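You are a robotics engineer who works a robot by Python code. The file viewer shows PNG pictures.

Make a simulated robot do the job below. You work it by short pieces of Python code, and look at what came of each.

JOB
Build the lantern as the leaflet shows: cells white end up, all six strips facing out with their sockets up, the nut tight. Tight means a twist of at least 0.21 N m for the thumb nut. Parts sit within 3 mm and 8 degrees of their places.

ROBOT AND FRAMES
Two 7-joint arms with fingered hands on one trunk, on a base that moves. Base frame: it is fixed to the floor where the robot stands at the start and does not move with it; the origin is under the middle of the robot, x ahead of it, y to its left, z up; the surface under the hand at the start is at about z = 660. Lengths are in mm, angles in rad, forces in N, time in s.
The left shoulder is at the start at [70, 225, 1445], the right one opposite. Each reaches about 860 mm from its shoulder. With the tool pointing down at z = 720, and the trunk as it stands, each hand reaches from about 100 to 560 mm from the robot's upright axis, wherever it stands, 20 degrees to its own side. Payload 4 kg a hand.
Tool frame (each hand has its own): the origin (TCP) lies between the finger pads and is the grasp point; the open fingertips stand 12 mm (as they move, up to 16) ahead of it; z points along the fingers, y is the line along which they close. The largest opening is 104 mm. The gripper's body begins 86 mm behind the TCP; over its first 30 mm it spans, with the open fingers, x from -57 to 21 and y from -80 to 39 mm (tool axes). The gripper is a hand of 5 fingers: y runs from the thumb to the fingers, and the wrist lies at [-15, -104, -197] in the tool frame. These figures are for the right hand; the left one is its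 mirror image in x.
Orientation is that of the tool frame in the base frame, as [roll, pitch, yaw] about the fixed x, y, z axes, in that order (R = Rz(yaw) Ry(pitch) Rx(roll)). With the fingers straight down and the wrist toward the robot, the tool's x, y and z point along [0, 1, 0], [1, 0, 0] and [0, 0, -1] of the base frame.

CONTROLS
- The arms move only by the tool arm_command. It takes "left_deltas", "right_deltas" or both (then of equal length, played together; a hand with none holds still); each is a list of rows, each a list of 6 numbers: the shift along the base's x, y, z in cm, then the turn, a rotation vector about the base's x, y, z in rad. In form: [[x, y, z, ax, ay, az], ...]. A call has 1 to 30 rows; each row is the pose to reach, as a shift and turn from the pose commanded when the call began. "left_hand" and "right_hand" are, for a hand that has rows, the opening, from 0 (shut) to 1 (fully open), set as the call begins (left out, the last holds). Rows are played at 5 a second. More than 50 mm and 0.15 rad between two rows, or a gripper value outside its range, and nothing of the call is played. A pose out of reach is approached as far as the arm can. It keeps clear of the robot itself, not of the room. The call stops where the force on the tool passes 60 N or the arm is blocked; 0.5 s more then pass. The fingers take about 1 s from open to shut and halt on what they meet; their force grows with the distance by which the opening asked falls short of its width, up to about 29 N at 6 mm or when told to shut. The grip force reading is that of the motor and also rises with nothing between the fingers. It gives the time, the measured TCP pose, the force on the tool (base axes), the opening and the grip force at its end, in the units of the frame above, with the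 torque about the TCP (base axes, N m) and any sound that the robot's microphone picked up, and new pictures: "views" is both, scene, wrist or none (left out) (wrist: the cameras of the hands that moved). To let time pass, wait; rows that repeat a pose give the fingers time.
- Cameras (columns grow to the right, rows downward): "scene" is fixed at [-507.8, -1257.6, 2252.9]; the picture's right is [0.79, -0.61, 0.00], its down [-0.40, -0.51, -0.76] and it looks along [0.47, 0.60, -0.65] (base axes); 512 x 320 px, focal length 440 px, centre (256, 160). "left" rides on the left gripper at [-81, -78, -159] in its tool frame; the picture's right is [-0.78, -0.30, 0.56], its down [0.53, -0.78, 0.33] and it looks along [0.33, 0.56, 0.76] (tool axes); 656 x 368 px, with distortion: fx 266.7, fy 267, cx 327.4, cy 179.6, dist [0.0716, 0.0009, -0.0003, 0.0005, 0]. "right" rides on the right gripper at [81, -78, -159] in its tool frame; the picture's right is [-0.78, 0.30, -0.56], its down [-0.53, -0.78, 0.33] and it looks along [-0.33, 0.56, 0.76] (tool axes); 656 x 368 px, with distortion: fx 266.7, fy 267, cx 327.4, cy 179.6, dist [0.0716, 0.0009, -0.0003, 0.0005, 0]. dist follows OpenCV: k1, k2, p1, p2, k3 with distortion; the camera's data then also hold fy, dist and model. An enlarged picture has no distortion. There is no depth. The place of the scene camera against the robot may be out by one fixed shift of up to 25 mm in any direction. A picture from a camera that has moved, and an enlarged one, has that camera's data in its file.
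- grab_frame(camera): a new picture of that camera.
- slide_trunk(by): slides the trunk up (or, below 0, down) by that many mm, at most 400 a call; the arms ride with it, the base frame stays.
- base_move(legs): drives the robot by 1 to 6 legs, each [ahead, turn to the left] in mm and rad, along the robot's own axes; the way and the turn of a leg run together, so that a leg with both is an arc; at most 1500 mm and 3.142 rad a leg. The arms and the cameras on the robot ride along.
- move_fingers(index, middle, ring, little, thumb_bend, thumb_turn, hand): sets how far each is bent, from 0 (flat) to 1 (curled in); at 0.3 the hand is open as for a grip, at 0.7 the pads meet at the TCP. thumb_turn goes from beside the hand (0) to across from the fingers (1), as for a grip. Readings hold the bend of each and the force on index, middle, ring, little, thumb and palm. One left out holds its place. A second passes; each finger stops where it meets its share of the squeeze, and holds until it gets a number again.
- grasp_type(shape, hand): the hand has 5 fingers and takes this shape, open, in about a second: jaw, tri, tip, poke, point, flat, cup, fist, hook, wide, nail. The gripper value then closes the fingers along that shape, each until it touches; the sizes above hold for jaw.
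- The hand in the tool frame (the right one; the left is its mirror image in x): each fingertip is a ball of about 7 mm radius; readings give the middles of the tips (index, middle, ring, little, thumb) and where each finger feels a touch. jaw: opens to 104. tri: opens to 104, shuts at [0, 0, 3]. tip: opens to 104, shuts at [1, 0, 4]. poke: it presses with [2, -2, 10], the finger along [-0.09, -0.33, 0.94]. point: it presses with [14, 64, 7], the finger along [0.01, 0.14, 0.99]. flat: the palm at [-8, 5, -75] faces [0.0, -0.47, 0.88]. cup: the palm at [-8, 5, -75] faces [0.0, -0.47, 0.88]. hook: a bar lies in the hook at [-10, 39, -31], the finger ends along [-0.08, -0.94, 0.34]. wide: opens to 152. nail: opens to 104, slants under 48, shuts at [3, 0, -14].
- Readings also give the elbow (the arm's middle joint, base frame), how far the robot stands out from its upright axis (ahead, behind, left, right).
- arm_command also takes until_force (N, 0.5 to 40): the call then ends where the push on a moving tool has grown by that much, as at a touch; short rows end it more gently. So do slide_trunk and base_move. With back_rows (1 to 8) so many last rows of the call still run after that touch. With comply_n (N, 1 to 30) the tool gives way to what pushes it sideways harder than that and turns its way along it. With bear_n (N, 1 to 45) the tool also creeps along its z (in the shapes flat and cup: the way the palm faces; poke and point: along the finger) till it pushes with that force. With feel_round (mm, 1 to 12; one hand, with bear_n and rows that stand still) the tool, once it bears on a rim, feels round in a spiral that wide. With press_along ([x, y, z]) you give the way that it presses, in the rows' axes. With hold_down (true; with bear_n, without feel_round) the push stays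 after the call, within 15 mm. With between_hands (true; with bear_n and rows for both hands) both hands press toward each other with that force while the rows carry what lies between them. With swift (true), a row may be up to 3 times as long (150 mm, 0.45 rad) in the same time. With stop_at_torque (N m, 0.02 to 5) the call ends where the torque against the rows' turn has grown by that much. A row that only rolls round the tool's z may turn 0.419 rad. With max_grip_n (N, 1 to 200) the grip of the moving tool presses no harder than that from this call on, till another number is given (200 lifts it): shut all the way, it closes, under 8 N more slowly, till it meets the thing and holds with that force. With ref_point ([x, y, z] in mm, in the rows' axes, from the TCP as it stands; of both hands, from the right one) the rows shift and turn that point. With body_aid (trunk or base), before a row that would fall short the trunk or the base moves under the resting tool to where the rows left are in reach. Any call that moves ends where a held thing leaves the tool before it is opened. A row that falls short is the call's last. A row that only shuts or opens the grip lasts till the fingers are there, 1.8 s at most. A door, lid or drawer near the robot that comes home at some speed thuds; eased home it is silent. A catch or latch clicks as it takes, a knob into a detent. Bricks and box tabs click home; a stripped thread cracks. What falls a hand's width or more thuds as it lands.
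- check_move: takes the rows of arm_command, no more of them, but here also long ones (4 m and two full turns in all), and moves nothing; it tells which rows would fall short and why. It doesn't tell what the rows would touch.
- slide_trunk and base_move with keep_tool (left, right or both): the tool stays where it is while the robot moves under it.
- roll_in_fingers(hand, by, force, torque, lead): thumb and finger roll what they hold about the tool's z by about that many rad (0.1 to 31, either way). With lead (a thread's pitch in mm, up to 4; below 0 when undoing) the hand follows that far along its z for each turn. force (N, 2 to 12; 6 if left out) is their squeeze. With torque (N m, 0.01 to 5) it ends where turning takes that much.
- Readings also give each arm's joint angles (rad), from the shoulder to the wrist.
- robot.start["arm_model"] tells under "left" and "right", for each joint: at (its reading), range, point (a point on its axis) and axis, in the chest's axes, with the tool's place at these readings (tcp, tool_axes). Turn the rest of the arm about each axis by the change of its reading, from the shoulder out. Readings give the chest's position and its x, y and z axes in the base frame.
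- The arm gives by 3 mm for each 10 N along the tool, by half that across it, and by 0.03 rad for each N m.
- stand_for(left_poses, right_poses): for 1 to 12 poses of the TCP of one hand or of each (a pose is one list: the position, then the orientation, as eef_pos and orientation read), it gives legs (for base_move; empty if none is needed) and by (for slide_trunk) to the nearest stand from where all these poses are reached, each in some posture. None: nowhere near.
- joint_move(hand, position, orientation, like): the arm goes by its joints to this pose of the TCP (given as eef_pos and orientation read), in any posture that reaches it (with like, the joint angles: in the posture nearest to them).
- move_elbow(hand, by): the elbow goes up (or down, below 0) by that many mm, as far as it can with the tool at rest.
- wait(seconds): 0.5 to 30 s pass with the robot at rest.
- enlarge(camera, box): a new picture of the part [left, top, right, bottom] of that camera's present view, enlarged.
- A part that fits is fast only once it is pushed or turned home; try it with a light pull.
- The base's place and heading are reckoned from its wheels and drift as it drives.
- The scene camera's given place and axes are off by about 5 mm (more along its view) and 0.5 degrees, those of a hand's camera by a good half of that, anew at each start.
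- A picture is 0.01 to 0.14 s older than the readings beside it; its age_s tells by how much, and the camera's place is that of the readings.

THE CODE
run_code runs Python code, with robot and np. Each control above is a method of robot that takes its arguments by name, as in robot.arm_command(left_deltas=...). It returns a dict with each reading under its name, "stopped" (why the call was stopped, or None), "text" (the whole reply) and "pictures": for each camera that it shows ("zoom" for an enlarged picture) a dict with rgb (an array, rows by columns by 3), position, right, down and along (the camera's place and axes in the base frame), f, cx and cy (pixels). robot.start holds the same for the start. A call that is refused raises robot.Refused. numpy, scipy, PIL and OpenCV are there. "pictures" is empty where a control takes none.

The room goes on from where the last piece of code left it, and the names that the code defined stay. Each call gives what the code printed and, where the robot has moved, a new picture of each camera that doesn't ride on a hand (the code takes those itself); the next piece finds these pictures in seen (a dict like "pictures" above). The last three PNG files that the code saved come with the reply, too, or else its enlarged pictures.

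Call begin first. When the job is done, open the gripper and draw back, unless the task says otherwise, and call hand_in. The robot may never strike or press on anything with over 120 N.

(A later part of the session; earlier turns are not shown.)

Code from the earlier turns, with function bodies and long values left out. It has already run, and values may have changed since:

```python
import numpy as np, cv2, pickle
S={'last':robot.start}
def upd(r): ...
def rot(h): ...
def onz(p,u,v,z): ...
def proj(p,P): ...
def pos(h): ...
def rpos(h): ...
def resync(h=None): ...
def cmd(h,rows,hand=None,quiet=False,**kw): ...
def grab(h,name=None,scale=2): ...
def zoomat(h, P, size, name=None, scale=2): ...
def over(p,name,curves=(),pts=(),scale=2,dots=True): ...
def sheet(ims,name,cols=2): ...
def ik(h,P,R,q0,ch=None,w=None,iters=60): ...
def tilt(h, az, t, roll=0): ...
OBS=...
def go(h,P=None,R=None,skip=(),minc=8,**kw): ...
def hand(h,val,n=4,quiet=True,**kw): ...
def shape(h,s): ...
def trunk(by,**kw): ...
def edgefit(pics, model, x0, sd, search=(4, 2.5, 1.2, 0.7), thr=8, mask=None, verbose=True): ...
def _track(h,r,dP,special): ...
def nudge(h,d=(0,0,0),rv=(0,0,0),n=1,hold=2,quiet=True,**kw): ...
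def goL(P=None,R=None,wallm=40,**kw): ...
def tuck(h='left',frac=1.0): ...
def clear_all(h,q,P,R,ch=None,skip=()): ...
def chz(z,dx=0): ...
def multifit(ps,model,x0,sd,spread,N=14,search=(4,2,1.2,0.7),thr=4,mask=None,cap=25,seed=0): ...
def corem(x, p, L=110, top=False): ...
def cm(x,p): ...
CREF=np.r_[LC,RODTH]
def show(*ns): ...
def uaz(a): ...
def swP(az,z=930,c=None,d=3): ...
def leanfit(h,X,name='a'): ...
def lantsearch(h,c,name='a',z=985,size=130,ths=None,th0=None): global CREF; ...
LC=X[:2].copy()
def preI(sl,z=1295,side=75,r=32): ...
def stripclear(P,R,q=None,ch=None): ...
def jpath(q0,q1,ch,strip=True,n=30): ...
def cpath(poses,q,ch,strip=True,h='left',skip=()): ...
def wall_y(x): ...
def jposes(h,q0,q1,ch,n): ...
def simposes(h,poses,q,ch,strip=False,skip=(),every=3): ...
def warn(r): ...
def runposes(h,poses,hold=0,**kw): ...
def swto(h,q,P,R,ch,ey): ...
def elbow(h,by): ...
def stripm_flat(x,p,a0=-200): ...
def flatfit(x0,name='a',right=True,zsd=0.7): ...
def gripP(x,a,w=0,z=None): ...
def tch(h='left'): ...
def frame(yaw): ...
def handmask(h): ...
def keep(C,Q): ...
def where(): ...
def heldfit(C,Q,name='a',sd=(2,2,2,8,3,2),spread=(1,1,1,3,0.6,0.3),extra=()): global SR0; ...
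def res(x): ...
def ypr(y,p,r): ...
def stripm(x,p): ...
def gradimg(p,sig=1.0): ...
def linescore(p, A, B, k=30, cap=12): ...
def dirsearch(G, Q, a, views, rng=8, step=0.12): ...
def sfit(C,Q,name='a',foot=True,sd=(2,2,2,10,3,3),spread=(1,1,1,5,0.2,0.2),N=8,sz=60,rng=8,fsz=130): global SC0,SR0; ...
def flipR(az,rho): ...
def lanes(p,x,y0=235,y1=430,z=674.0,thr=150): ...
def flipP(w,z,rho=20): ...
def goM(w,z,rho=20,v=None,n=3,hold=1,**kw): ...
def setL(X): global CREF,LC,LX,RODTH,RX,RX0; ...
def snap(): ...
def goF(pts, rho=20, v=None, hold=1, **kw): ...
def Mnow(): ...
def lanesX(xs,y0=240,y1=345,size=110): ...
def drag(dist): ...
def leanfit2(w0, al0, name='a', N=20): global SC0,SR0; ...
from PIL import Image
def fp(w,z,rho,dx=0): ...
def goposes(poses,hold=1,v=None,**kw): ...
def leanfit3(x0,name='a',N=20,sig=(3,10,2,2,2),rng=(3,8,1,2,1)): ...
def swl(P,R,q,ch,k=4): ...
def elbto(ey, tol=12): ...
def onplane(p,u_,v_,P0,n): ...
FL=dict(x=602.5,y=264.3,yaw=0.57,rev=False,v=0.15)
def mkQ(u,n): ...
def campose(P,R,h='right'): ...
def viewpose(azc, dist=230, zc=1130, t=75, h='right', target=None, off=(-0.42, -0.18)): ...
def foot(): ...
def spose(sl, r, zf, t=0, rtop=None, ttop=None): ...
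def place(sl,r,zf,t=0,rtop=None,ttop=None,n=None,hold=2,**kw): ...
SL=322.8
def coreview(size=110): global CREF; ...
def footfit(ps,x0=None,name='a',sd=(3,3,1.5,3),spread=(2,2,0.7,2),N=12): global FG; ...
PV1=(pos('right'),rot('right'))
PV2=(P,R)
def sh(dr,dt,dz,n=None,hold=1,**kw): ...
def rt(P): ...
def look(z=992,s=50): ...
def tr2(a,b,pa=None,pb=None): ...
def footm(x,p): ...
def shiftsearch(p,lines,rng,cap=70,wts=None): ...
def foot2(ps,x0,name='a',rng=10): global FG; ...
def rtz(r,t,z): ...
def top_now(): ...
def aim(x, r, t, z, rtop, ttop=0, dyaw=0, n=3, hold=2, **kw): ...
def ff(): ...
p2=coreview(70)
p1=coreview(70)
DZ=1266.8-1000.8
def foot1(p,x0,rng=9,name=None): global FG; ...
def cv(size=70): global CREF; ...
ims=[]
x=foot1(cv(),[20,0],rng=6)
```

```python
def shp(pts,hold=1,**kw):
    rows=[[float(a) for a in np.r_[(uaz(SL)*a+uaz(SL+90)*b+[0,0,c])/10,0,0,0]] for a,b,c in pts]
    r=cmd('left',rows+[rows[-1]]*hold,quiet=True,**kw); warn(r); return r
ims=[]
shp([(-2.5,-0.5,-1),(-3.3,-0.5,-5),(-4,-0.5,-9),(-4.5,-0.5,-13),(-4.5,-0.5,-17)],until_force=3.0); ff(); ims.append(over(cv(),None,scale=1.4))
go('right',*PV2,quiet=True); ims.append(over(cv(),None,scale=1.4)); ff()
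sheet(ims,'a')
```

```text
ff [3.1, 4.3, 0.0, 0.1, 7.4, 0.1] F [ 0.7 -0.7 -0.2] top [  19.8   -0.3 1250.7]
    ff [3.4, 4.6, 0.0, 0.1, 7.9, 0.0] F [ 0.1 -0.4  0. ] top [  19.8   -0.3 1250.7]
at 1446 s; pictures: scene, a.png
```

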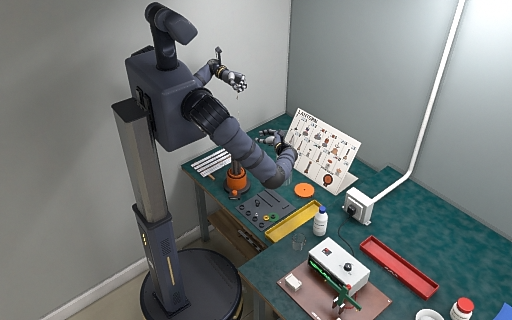

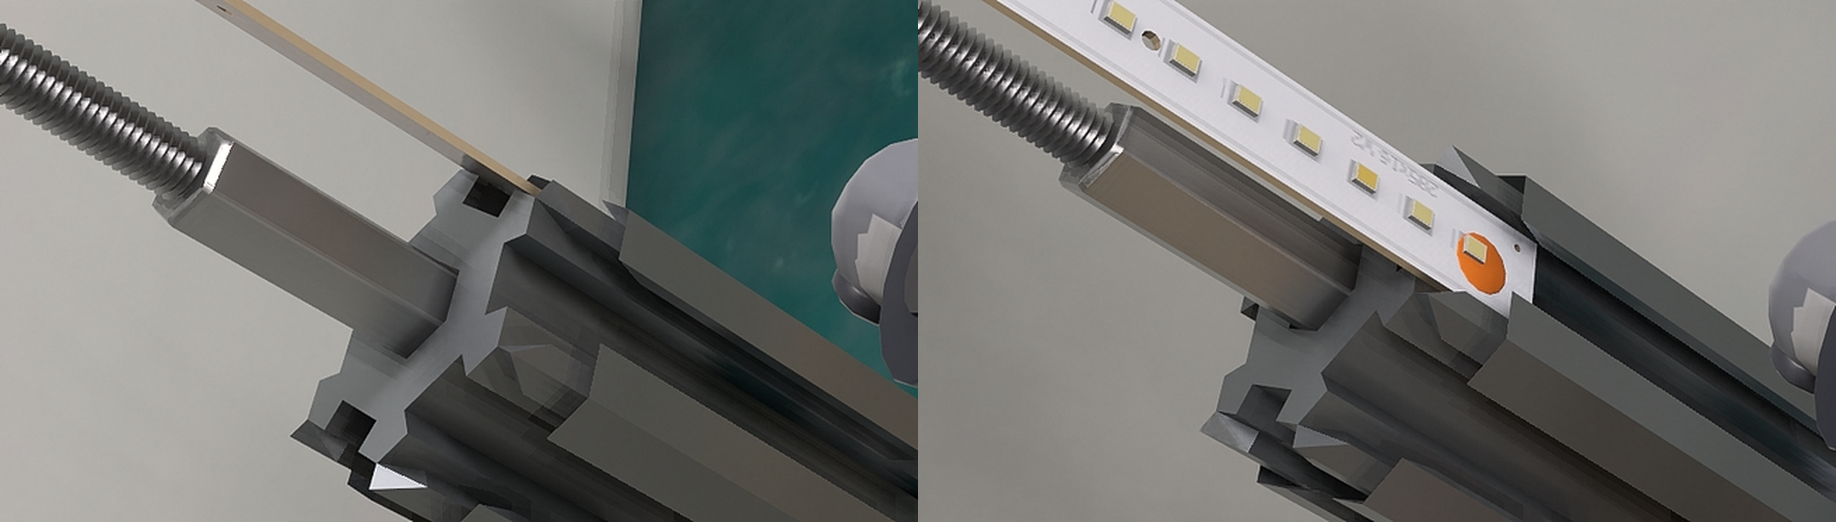

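```python
q=np.array(S['last']['left_joint angles']); P=rpos('left'); R=rot('left')
simposes('left',[(P-[0,0,d],R) for d in (0,40,80,120,160,200,235)],q,None,skip=('rod',),every=1)
qr=np.array(S['last']['right_joint angles'])
for dz in (-140,-235):
    c=chz(S['last']['chest position'][2]+dz)
    print(dz,{k:round(v) for k,v in clear_all('left',q,P+[0,0,dz],R,c).items() if v<70},{k:round(v) for k,v in clear_all('right',qr,rpos('right')+[0,0,dz],rot('right'),c).items() if v<70})
    qq,e=ik('right',rpos('right'),rot('right'),qr,c); print('   keep',np.round(qq,2),e,{k:round(v) for k,v in clear_all('right',qq,rpos('right'),rot('right'),c).items() if v<70})
```

```text
[ 450.  120. 1251.] [ 0.2   0.3   0.12  1.78  1.79 -1.61  0.48] [ 185.  322. 1138.] e0.000 {} {}
   [ 450.  120. 1211.] [ 0.17  0.28  0.11  1.69  1.77 -1.61  0.36] [ 174.  317. 1134.] e0.000 {} {}
   [ 450.  120. 1171.] [ 0.14  0.26  0.1   1.59  1.75 -1.62  0.24] [ 167.  312. 1131.] e0.000 {} {}
   [ 450.  120. 1131.] [ 0.14  0.25  0.09  1.48  1.73 -1.63  0.12] [ 165.  307. 1129.] e0.000 {} {}
   [ 450.  120. 1091.] [ 0.14  0.24  0.07  1.34  1.72 -1.63 -0.01] [ 168.  303. 1129.] e0.000 {'core': 48} {}
   [ 450.  120. 1051.] [ 0.17  0.23  0.06  1.19  1.7  -1.64 -0.15] [ 176.  299. 1129.] e0.000 {'core': 25} {}
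   [ 450.  120. 1016.] [ 0.21  0.22  0.04  1.02  1.68 -1.64 -0.28] [ 189.  296. 1132.] e0.000 {'core': -8} {}
-140 {'rod': 6, 'core': 64, 'wall': 68} {'tube': 51}
   keep [ 0.82  0.71 -1.3   1.66 -0.67  0.44  2.98] 1.7610086037191652e-05 {'tube': 65}
-235 {'rod': -3, 'core': -8, 'wall': 68} {'tube': 51, 'glass': 39, 'cells': 65}
   keep [ 1.22  0.81 -1.6   1.84 -0.38  0.3   2.98] 2.7473768840897446e-06 {'tube': 65}
at 1446 s; pictures: none, as the robot has not moved
```

```python
ims=[]
sh(0,0,-60,n=12,hold=2,until_force=2.5); ff(); print(rt(rpos('left')))
if not S['last'].get('stopped'):
    sh(0,0,1112-pos('left')[2],n=16,hold=3,until_force=2.5); ff(); print(rt(rpos('left')))
p=grab('right'); Image.fromarray(p['rgb']).resize((1312,736)).save('b.png')
sheet([over(zoomat('right',rtz(12,0,1105),80),None,scale=1.4),over(zoomat('left',rtz(15,0,1108),70),None,scale=1.4)],'a')
```

```text
ff [3.3, 4.6, 0.0, 0.0, 7.9, 0.0] F [ 0.04 -0.36  0.31] top [  19.8   -0.3 1190.8]
[  18.4    3.3 1191.3]
    ff [4.1, 5.3, 0.1, 0.0, 7.2, 0.0] F [ 1.83 -1.34  0.73] top [  20.    -0.5 1112. ]
[  19.4    2.8 1112.6]
at 1453 s; pictures: scene, b.png, a.png
```

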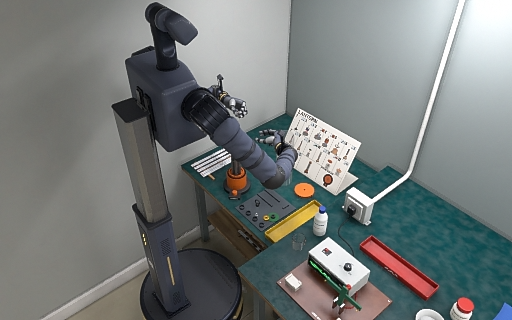

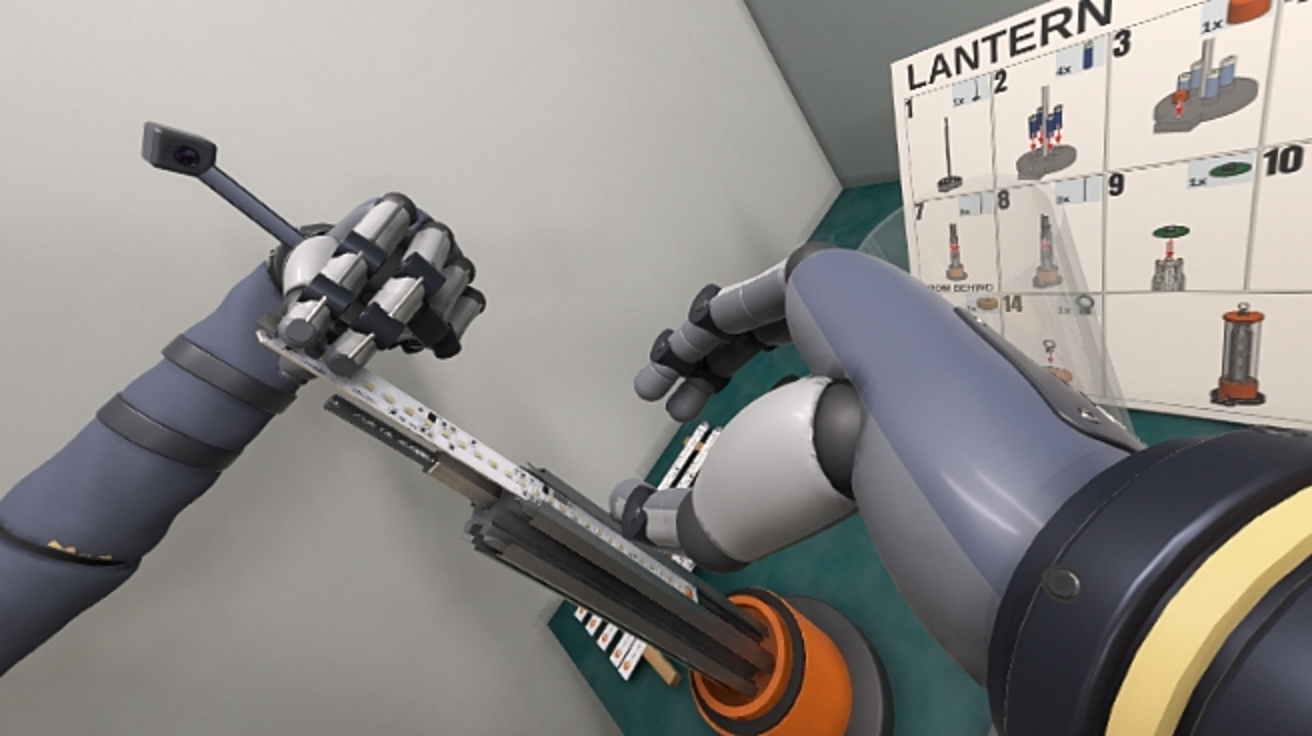

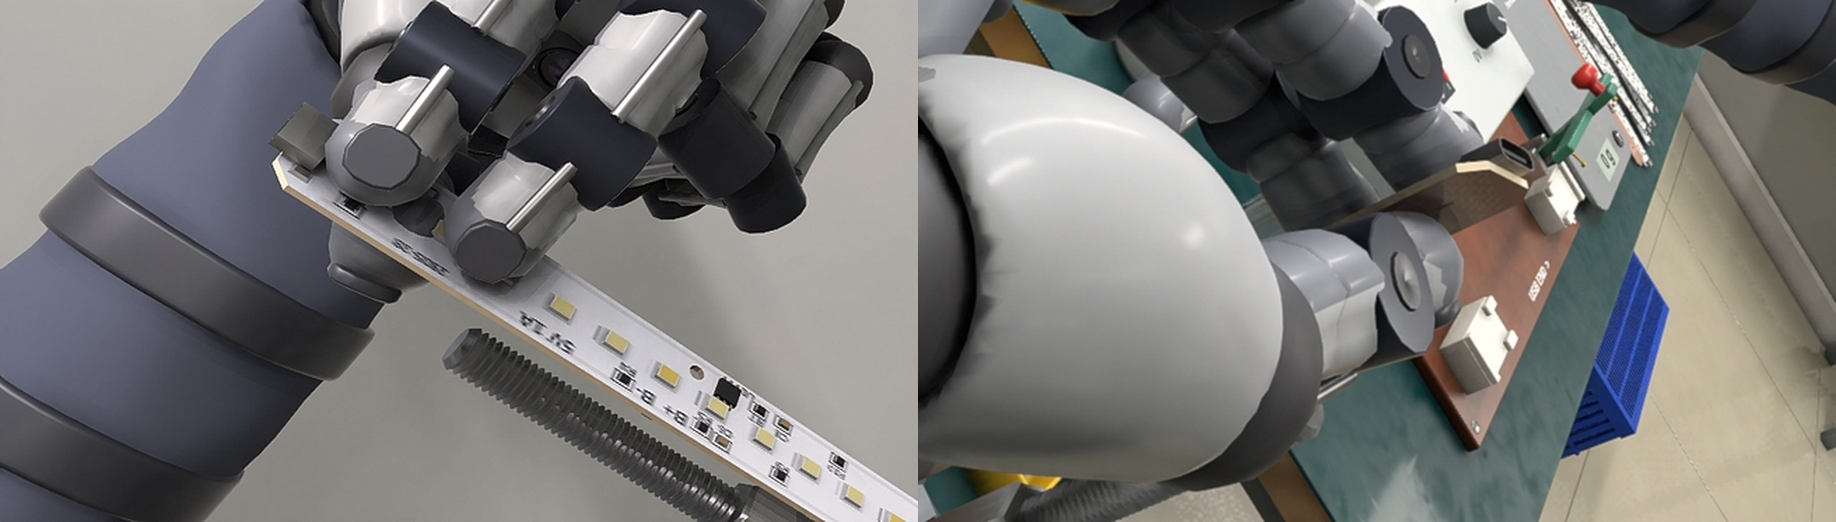

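```python
sh(1.2,0,0,n=1,hold=3); ff(); print(S['last']['left_bend'])
r=upd(robot.move_fingers(hand='left',thumb_bend=0.3)); _track('left',r,np.zeros(3),False); warn(r); print([l for l in r['text'].split('\n') if 'sound' in l or 'heard' in l])
ff(); tch(); print(S['last']['left_bend'])
sheet([over(zoomat('right',rtz(12,0,1075),150),None,scale=1.4),over(zoomat('left',rtz(15,0,1100),120),None,scale=1.4)],'a')
```

```text
ff [3.2, 4.3, 0.0, 0.0, 7.2, 0.0] F [-0.07 -0.16  0.02] top [  21.1   -0.6 1111.9]
[0.7, 0.7, 1.0, 1.0, 0.7, 1.0]
[]
    ff [0.4, 0.7, 0.0, 0.0, 0.1, 0.1] F [ 0.86 -0.28  0.08] top [  21.1   -0.6 1111.9]
   tips [[-7.7, 5.5, 4.3], [9.1, 7.4, 4.1]] [7.1, -47.4, 4.1] touch [None, [9.0, 1.0, 2.6], None, None, None] ff [0.4, 0.7, 0.0, 0.0, 0.1, 0.1]
[0.7, 0.7, 1.0, 1.0, 0.32, 1.0]
at 1455 s; pictures: scene, a.png
```

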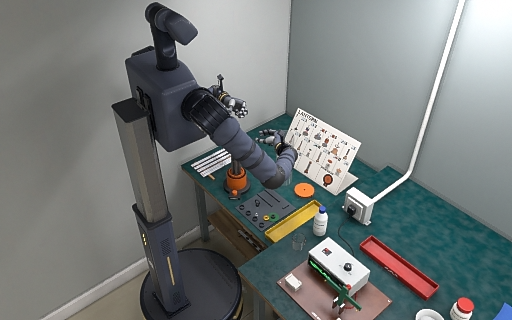

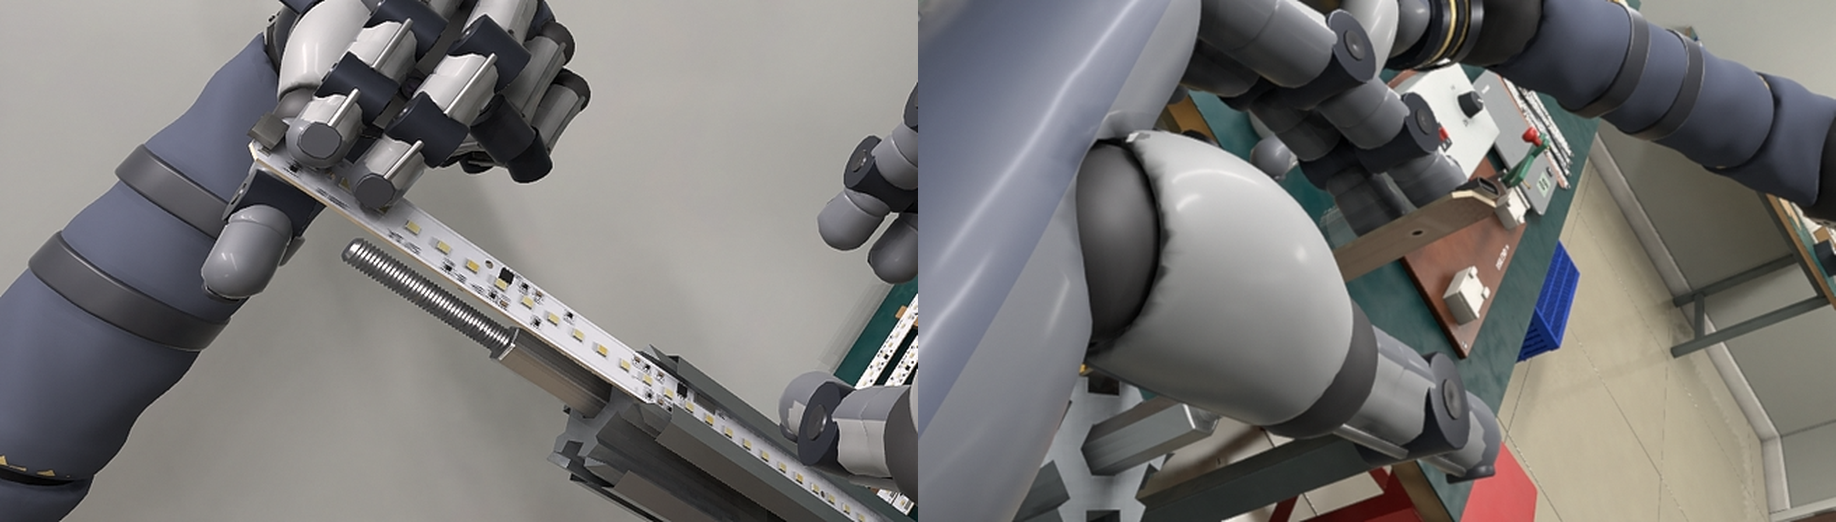

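```python
def mvf(h='left',**kw):
    r=upd(robot.move_fingers(hand=h,**kw)); _track(h,r,np.zeros(3),False); warn(r); return r
mvf(thumb_bend=0.05); ff(); tch(); ims=[]
sh(0,0,-45,n=9,hold=2,until_force=3); ff(); ims.append(over(zoomat('right',rtz(12,0,1040),150),None,scale=1.4))
ims.append(over(zoomat('left',rtz(5,0,1050),120),None,scale=1.4))
sheet(ims,'a')
```

```text
ff [0.2, 0.7, 0.0, 0.0, 0.1, 0.0] F [ 0.99 -0.45 -0.17] top [  21.1   -0.6 1111.9]
   tips [[-7.7, 5.5, 4.3], [9.1, 7.4, 4.1]] [9.5, -71.4, -4.5] touch [None, [9.1, 1.4, 3.2], None, None, None] ff [0.2, 0.7, 0.0, 0.0, 0.1, 0.0]
    ff [0.1, 0.5, 0.0, 0.1, 0.0, 0.0] F [ 1.3  -0.36  0.31] top [  21.2   -0.7 1066.8]
at 1459 s; pictures: scene, a.png
```

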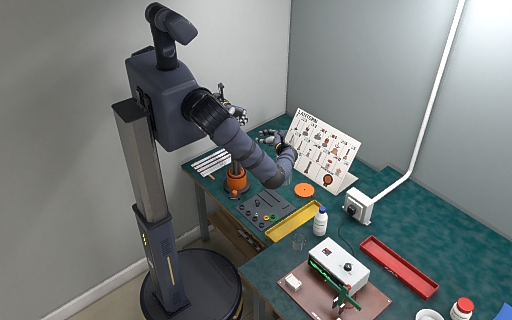

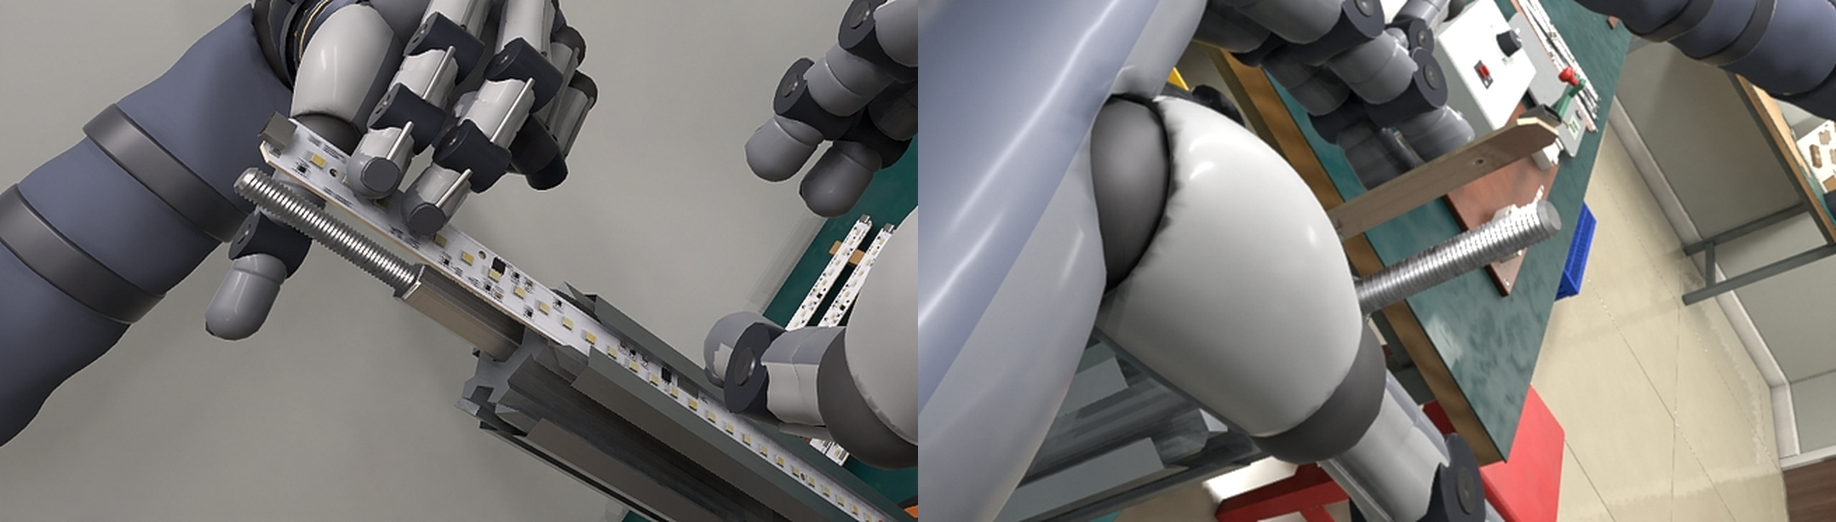

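```python
ims=[]
def lk(): ims.append(over(zoomat('right',rtz(12,0,1035),130),None,scale=1.4))
sh(0.7,0,0,n=1,hold=3); ff(); lk()
sh(0,0,-25,n=6,hold=2,until_force=3); ff(); lk()
sheet(ims,'a')
```

```text
ff [0.1, 0.4, 0.0, 0.0, 0.0, 0.0] F [ 0.53 -0.28 -0.37] top [  21.9   -0.7 1066.7]
    ff [0.1, 0.4, 0.0, 0.0, 0.0, 0.1] F [ 0.69 -0.74  0.06] top [  21.9   -0.7 1041.7]
at 1461 s; pictures: scene, a.png
```

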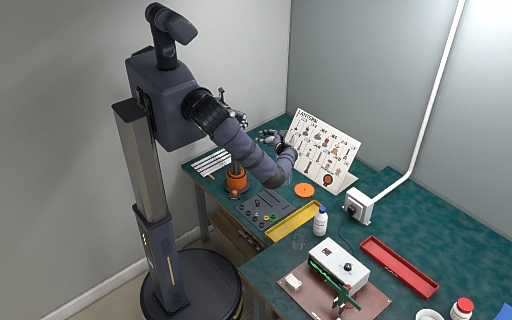

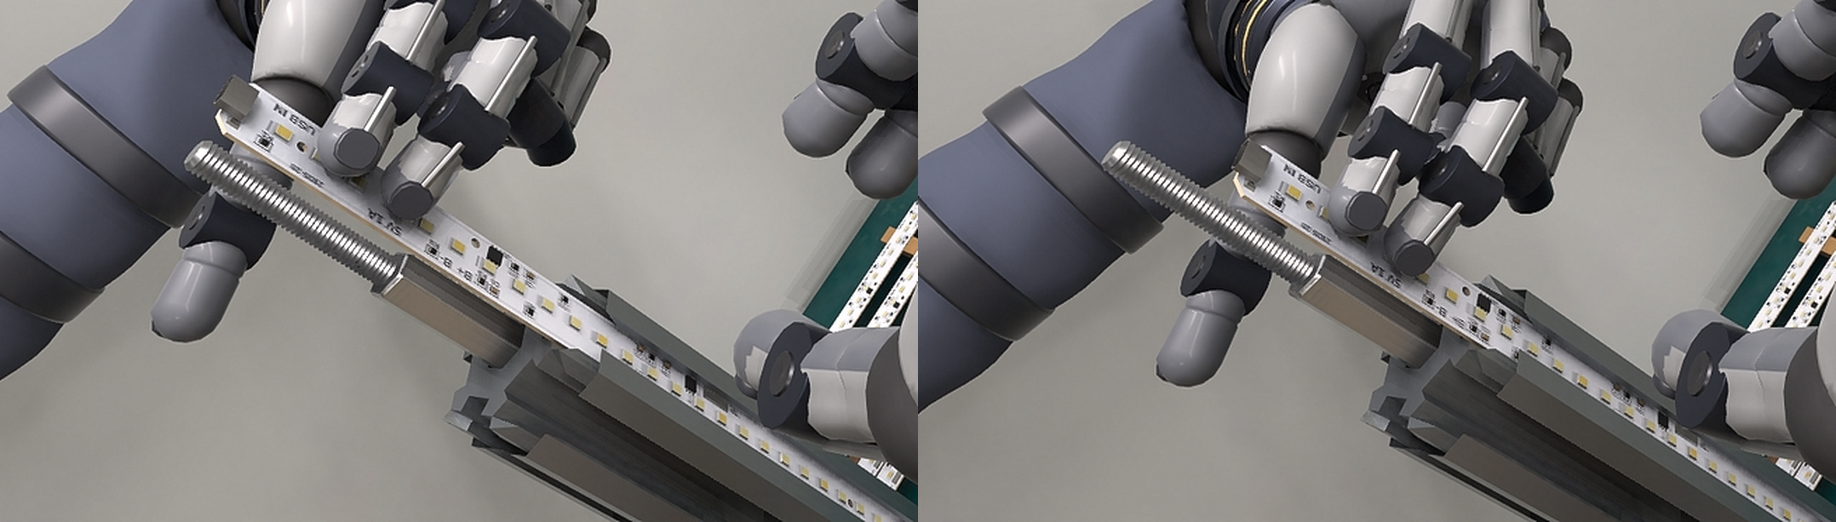

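```python
ims=[]
sh(0,0,-20,n=5,hold=1,until_force=3); ff()
sh(1,0,0,n=2,hold=2); ff(); lk()
sh(1,0,0,n=2,hold=2); ff(); lk()
print([l for l in S['last']['text'].split('\n') if 'sound' in l or 'heard' in l])
sheet(ims,'a')
```

```text
ff [0.1, 0.5, 0.0, 0.0, 0.1, 0.0] F [-0.3 -1.3 -0.4] top [  22.    -0.7 1021.8]
    ff [0.0, 0.0, 0.0, 0.0, 0.0, 0.0] F [-0.03  0.16  0.03] top [  22.9   -0.6 1021.7]
    ff [0.0, 0.0, 0.0, 0.1, 0.1, 0.0] F [0.26 0.08 0.3 ] top [  23.7   -0.6 1021.5]
[]
at 1464 s; pictures: scene, a.png
```

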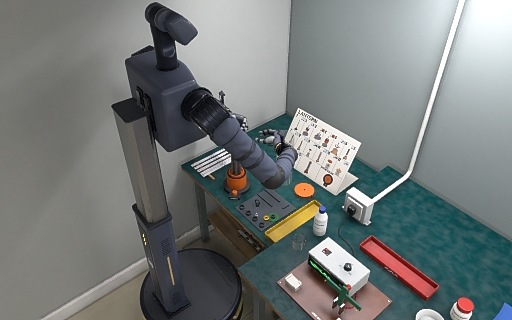

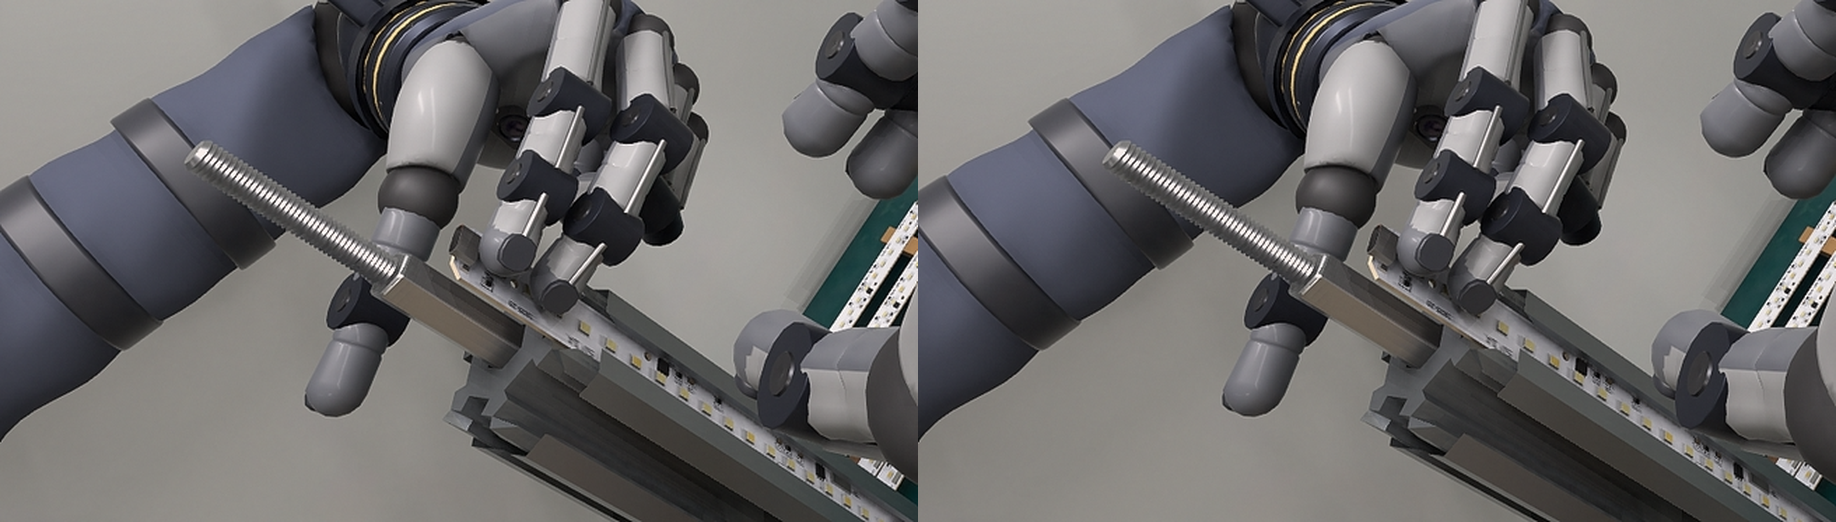

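```python
ims=[]
sh(10,0,0,n=3,hold=2); ff(); lk()
sh(0,0,110,n=8,hold=1); ff()
NSTRIP=1
p=cv(110); 
tops=[rtz(19.7,w,z) for w,z in ((-8,1000),(-8,1036.3),(-5.3,1039),(5.3,1039),(8,1036.3),(8,1000))]
ims.append(over(p,None,[np.array(tops)],scale=1.4)); sheet(ims,'a')
pb=zoomat('right',rtz(20,0,790),110); sheet([over(pb,None,scale=1.4)],'b')
```

```text
ff [0.1, 0.0, 0.0, 0.1, 0.1, 0.0] F [ 0.09  0.07 -0.25] top [  33.7   -0.6 1021.6]
    ff [0.1, 0.0, 0.0, 0.0, 0.0, 0.1] F [-0.5  0.2  1. ] top [  33.4   -1.  1131.4]
   cam shift! [ 0.4 -3.   2.8]
at 1468 s; pictures: scene, a.png, b.png
```

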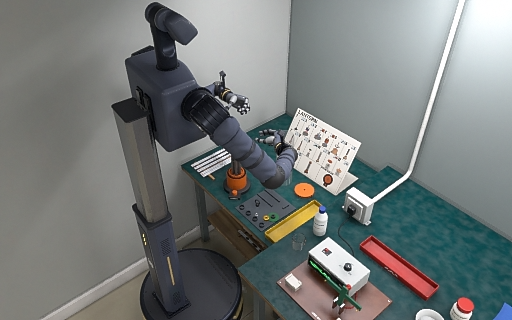

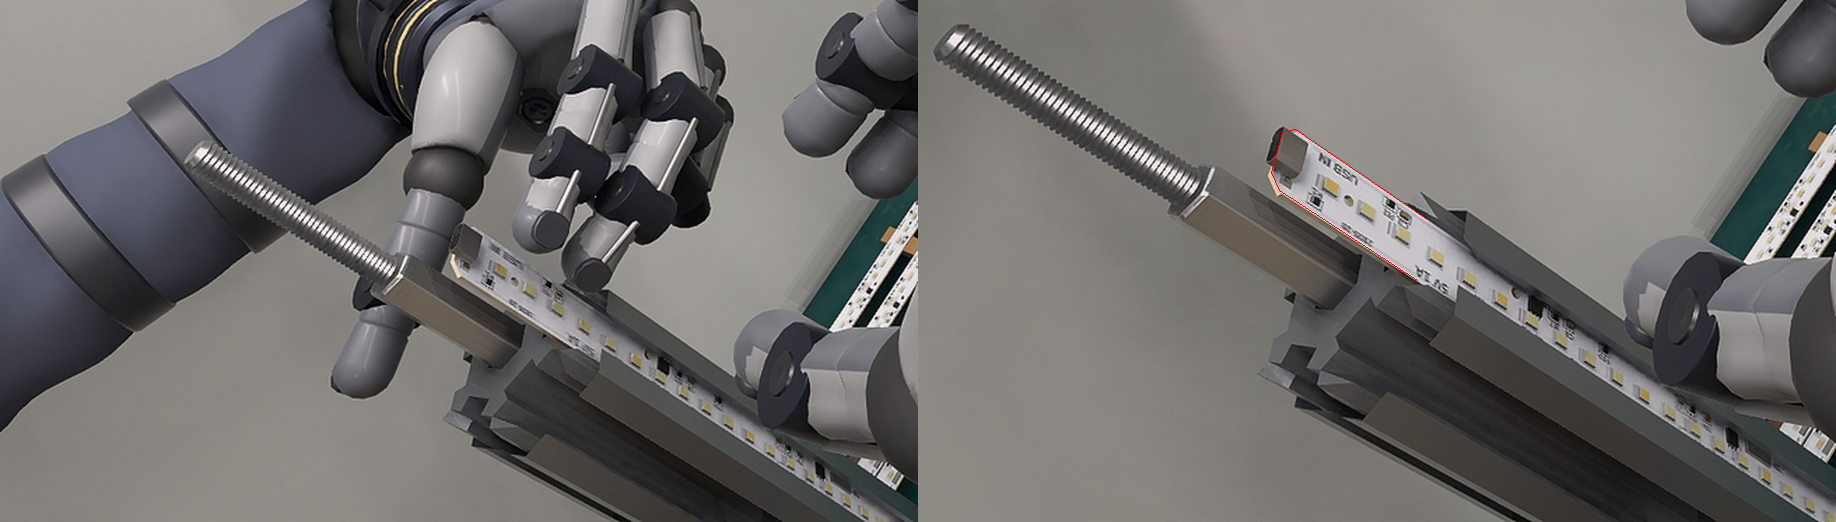

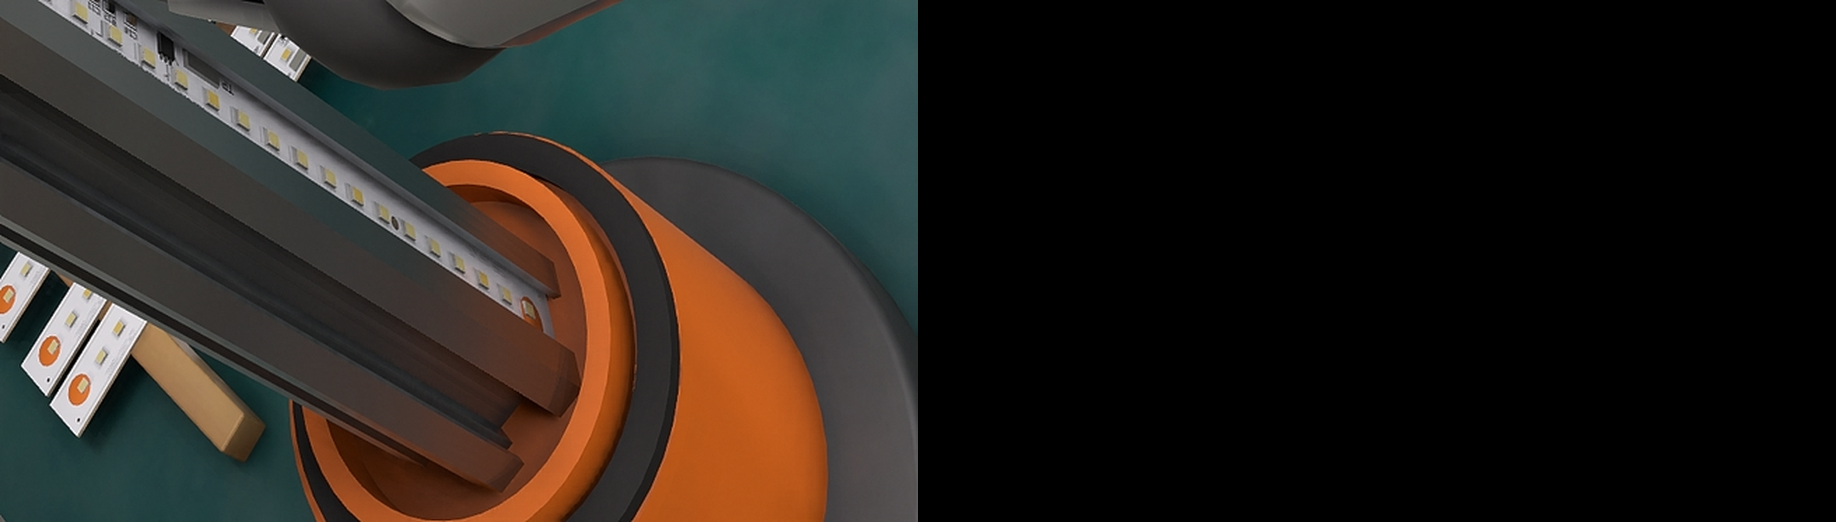

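```python
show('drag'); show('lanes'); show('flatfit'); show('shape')
OBS['strips']=(LC[0],LC[1],26,660,1042)
q=np.array(S['last']['left_joint angles'])
BACK=[([500,150,1180],tilt('left',-127,75)),([540,220,1120],tilt('left',-135,40)),([560,270,1040],tilt('left',-150,10)),([540,285,1005],tilt('left',-178,0))]
q=cpath(BACK,q,None,False)
```

```text
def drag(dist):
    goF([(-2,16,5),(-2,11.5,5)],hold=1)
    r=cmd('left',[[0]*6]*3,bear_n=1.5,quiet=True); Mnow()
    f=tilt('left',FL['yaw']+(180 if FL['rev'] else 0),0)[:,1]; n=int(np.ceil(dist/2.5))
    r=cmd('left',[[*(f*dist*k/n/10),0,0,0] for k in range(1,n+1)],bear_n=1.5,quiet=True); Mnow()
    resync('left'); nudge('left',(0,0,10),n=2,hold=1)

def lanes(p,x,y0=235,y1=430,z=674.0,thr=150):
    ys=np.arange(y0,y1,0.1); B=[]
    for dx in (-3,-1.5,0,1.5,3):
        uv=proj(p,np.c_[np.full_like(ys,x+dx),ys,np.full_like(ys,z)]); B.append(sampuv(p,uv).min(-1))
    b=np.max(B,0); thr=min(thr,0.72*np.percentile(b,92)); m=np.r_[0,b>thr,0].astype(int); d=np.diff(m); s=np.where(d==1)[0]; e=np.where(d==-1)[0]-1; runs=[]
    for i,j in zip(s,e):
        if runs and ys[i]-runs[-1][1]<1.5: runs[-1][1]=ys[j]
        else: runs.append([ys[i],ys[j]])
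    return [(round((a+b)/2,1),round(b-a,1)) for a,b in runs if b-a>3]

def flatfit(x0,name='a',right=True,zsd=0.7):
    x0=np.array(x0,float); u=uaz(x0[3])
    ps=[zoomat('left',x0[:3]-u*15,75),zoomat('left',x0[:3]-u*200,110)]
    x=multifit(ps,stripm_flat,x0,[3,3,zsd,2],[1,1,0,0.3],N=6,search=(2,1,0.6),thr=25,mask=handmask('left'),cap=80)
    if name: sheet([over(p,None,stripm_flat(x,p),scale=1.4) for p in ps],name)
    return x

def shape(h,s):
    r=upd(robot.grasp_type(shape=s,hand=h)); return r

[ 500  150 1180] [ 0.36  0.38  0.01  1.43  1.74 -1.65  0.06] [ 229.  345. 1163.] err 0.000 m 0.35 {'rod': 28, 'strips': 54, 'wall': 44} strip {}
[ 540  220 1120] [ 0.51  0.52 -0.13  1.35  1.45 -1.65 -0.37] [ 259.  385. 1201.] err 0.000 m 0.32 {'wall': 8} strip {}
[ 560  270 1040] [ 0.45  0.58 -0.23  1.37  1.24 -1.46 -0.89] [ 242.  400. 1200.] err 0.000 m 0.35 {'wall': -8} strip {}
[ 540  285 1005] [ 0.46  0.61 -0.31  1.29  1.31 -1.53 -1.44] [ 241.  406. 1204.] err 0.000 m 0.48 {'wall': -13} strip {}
at 1468 s; pictures: none, as the robot has not moved
```

```python
def qs(h='left'): print('    ',S['last'][h+'_elbow'],S['last'][h+'_joint angles'],'out',S['last']['stands out'][2])
sh(0,0,50,n=3,hold=0); shape('left','tri'); hand('left',0.2,3,max_grip_n=7)
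def rpark(): go('right',[400,-10,1183],tilt('right',75,60),quiet=True)
go('right',PV1[0]+[0,-20,60],PV1[1],quiet=True); rpark()
for P,R in BACK:
    tuck('left'); goL(P,R,quiet=True); qs()
tuck('left'); qs()
p=grab('left'); Image.fromarray(p['rgb']).resize((1312,736)).save('b.png')
```

```text
tuck [ 174.  322. 1135.] -> [ 177.   298.7 1129.4] tcp off [-0.4 -2.2 -0.2]
     [234.3, 327.6, 1158.7] [0.361, 0.319, 0.086, 1.436, 1.674, -1.723, 0.075] out 420.0
    tuck [ 232.  328. 1157.] -> [ 241.5  289.2 1149.6] tcp off [-0.6 -0.4  0.7]
     [259.4, 373.9, 1194.7] [0.499, 0.478, -0.066, 1.353, 1.395, -1.707, -0.372] out 452.0
    tuck [ 263.  373. 1195.] -> [ 270.4  332.8 1178.7] tcp off [-0.3 -1.3  0. ]
    tuck [ 254.  361. 1184.] -> [ 268.5  297.  1167.9] tcp off [-0.1  0.4 -0.6]
     [257.6, 314.6, 1163.3] [0.438, 0.265, 0.187, 1.372, 0.84, -1.752, -1.059] out 446.0
    tuck [ 256.  312. 1164.] -> [ 257.6  314.6 1163.3] tcp off [-0.6 -0.1 -0.1]
     [247.0, 335.3, 1169.1] [0.415, 0.349, 0.066, 1.293, 0.948, -1.773, -1.559] out 447.0
    tuck [ 247.  336. 1168.] -> [ 252.8  307.4 1162.8] tcp off [ 1.   0.7 -0.3]
     [252.8, 307.4, 1162.8] [0.431, 0.248, 0.208, 1.292, 0.792, -1.857, -1.634] out 450.0
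at 1486 s; pictures: scene, b.png
```

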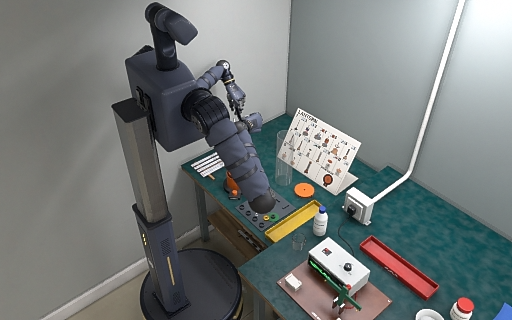

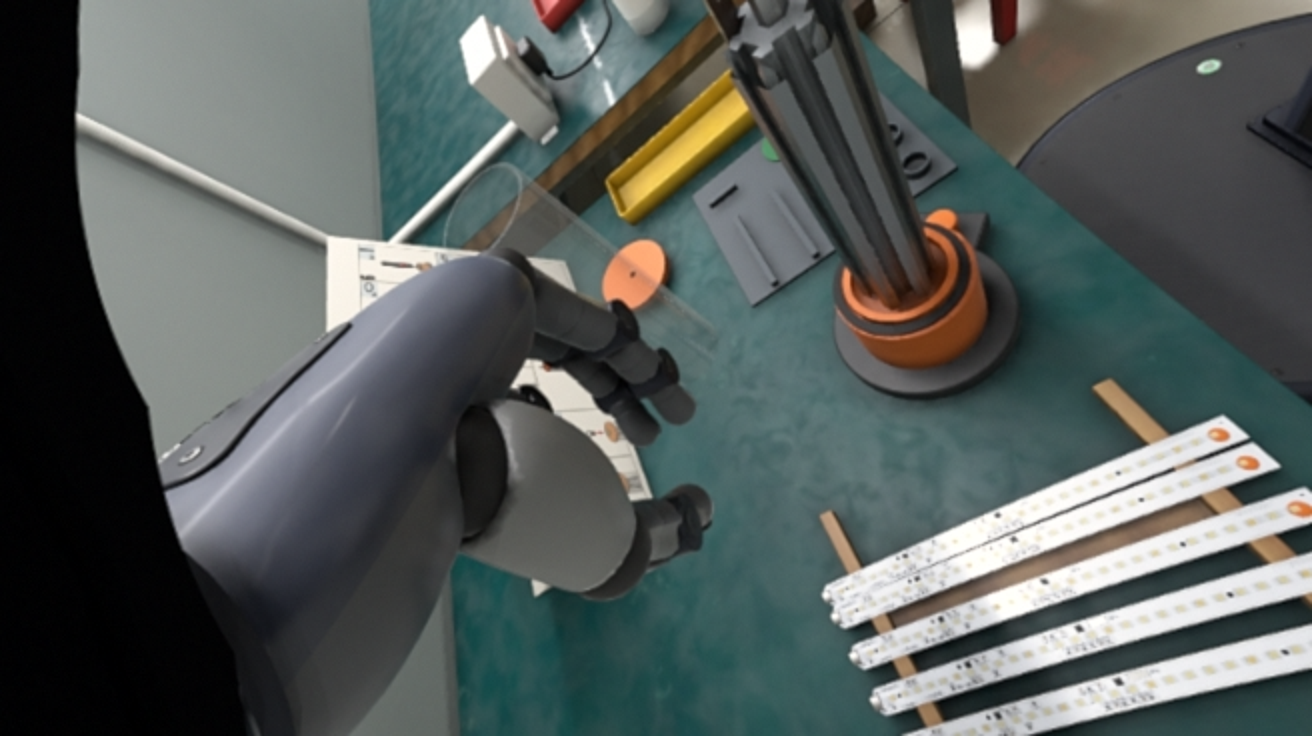

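```python
goL([510,285,1005],flipR(182,15),quiet=True); qs()
q=np.array(S['last']['left_joint angles']); c=chz(S['last']['chest position'][2]-250)
print({k:round(v) for k,v in clear_all('left',q,rpos('left')+[0,0,-250],rot('left'),c).items() if v<70})
trunk(-250)
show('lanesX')
p=grab('left')
for x_ in (370,400,450,500,550): print(x_,lanes(p,x_))
Image.fromarray(p['rgb']).resize((1312,736)).save('b.png')
```

```text
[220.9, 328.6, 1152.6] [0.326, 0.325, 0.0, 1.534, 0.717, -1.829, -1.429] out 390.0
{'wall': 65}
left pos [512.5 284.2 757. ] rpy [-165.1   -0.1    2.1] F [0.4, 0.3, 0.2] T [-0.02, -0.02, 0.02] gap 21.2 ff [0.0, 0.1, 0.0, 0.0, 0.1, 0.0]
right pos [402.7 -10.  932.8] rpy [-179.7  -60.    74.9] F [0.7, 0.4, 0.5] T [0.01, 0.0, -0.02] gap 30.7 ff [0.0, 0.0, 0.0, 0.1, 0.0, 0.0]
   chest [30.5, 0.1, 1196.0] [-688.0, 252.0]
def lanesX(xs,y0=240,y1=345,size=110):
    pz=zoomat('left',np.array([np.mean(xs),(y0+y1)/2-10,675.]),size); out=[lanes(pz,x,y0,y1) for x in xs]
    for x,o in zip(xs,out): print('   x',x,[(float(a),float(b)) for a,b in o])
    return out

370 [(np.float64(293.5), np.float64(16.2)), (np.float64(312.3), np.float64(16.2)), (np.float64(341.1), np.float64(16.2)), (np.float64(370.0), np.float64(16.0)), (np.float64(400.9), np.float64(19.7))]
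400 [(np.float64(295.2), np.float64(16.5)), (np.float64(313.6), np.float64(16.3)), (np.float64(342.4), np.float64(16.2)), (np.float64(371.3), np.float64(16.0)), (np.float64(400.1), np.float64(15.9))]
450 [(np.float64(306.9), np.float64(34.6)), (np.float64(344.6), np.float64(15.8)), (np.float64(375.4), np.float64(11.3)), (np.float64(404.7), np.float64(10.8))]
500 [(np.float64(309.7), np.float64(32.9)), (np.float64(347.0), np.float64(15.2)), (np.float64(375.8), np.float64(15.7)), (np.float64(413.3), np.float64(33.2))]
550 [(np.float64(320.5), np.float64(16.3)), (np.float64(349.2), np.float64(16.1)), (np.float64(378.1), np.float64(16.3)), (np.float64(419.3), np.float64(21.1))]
at 1491 s; pictures: scene, b.png
```

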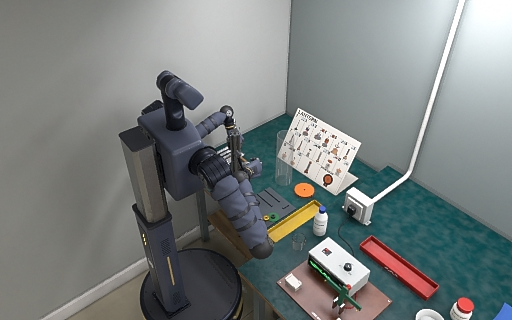

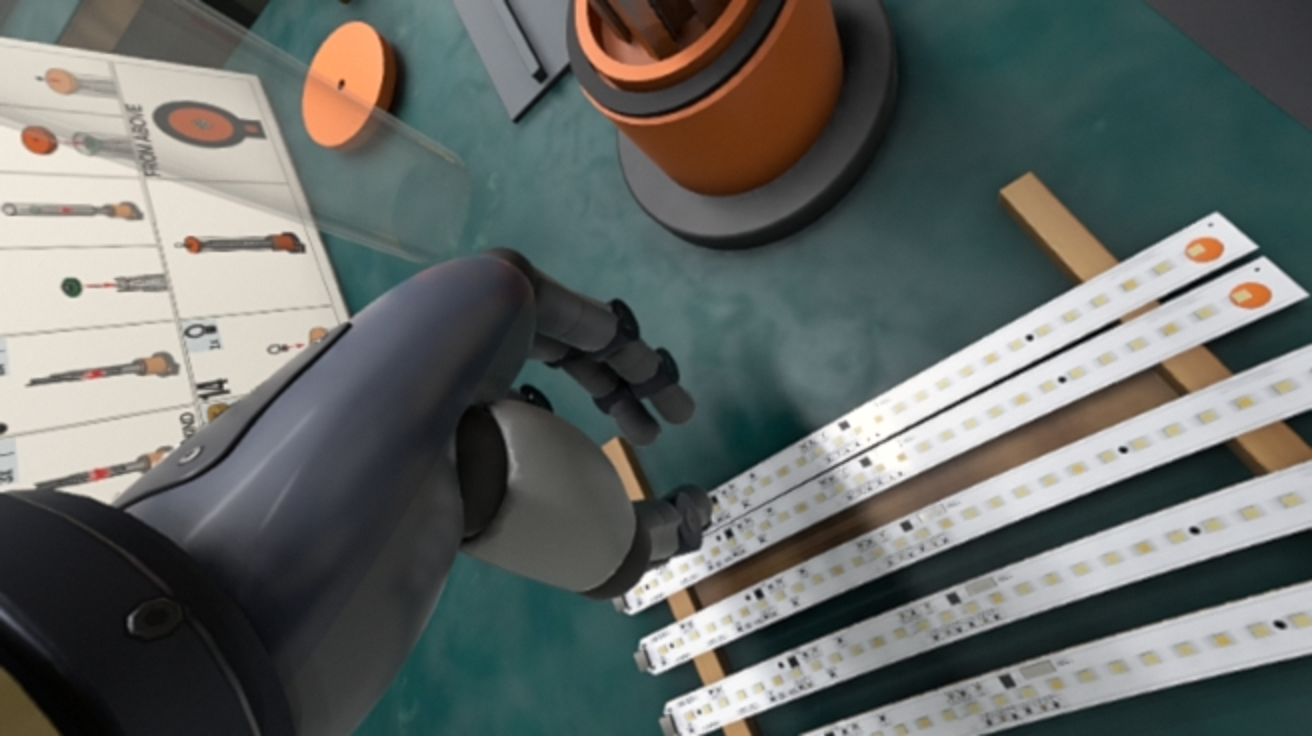

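```python
def drag(dist,rho=12,w0=-3.5,N=1.5):
    goF([(w0,30,rho),(w0,18,rho),(w0,11.5,rho)],hold=1)
    r=cmd('left',[[0]*6]*3,bear_n=N,press_along=[0,0,-1],quiet=True); Mnow()
    f=tilt('left',FL['yaw']+(180 if FL['rev'] else 0),0)[:,1]; n=int(np.ceil(abs(dist)/2.5))
    r=cmd('left',[[*(f*dist*k/n/10),0,0,0] for k in range(1,n+1)],bear_n=N,press_along=[0,0,-1],quiet=True); warn(r); Mnow()
    resync('left'); nudge('left',(0,0,20),n=2,hold=1)
FL=dict(x=485,y=300.2,yaw=3.0,rev=True,v=0.18)
P,R=flipP(-20,55,12); goL(P,R,quiet=True); qs()
hand('left',0.18,2)
drag(18); qs()
o=lanesX([380,420,460],240,345,130)
```

```text
[190.2, 348.6, 900.2] [0.225, 0.38, 0.084, 1.515, 0.803, -1.77, -1.518] out 437.0
   F [[-2.9, 10.7], [-2.8, 9.7]] T [-34.8  17.9] ff [0.1, 0.0, 0.0, 0.0, 0.0, 0.0] F [-0.13 -0.08 -0.18]
   F [[13.3, 9.5], [13.4, 8.5]] T [-18.6  16.7] ff [1.8, 0.0, 0.1, 0.1, 0.0, 0.0] F [0.2 0.6 1.6]
     [187.5, 337.2, 896.0] [0.213, 0.346, 0.051, 1.492, 0.77, -1.717, -1.517] out 417.0
   x 380 [(284.0, 16.3), (314.5, 16.4), (340.1, 9.6)]
   x 420 [(285.0, 16.4), (316.3, 16.5), (340.9, 7.9)]
   x 460 [(285.8, 16.0)]
at 1497 s; pictures: scene, 2268_zoom.png
```

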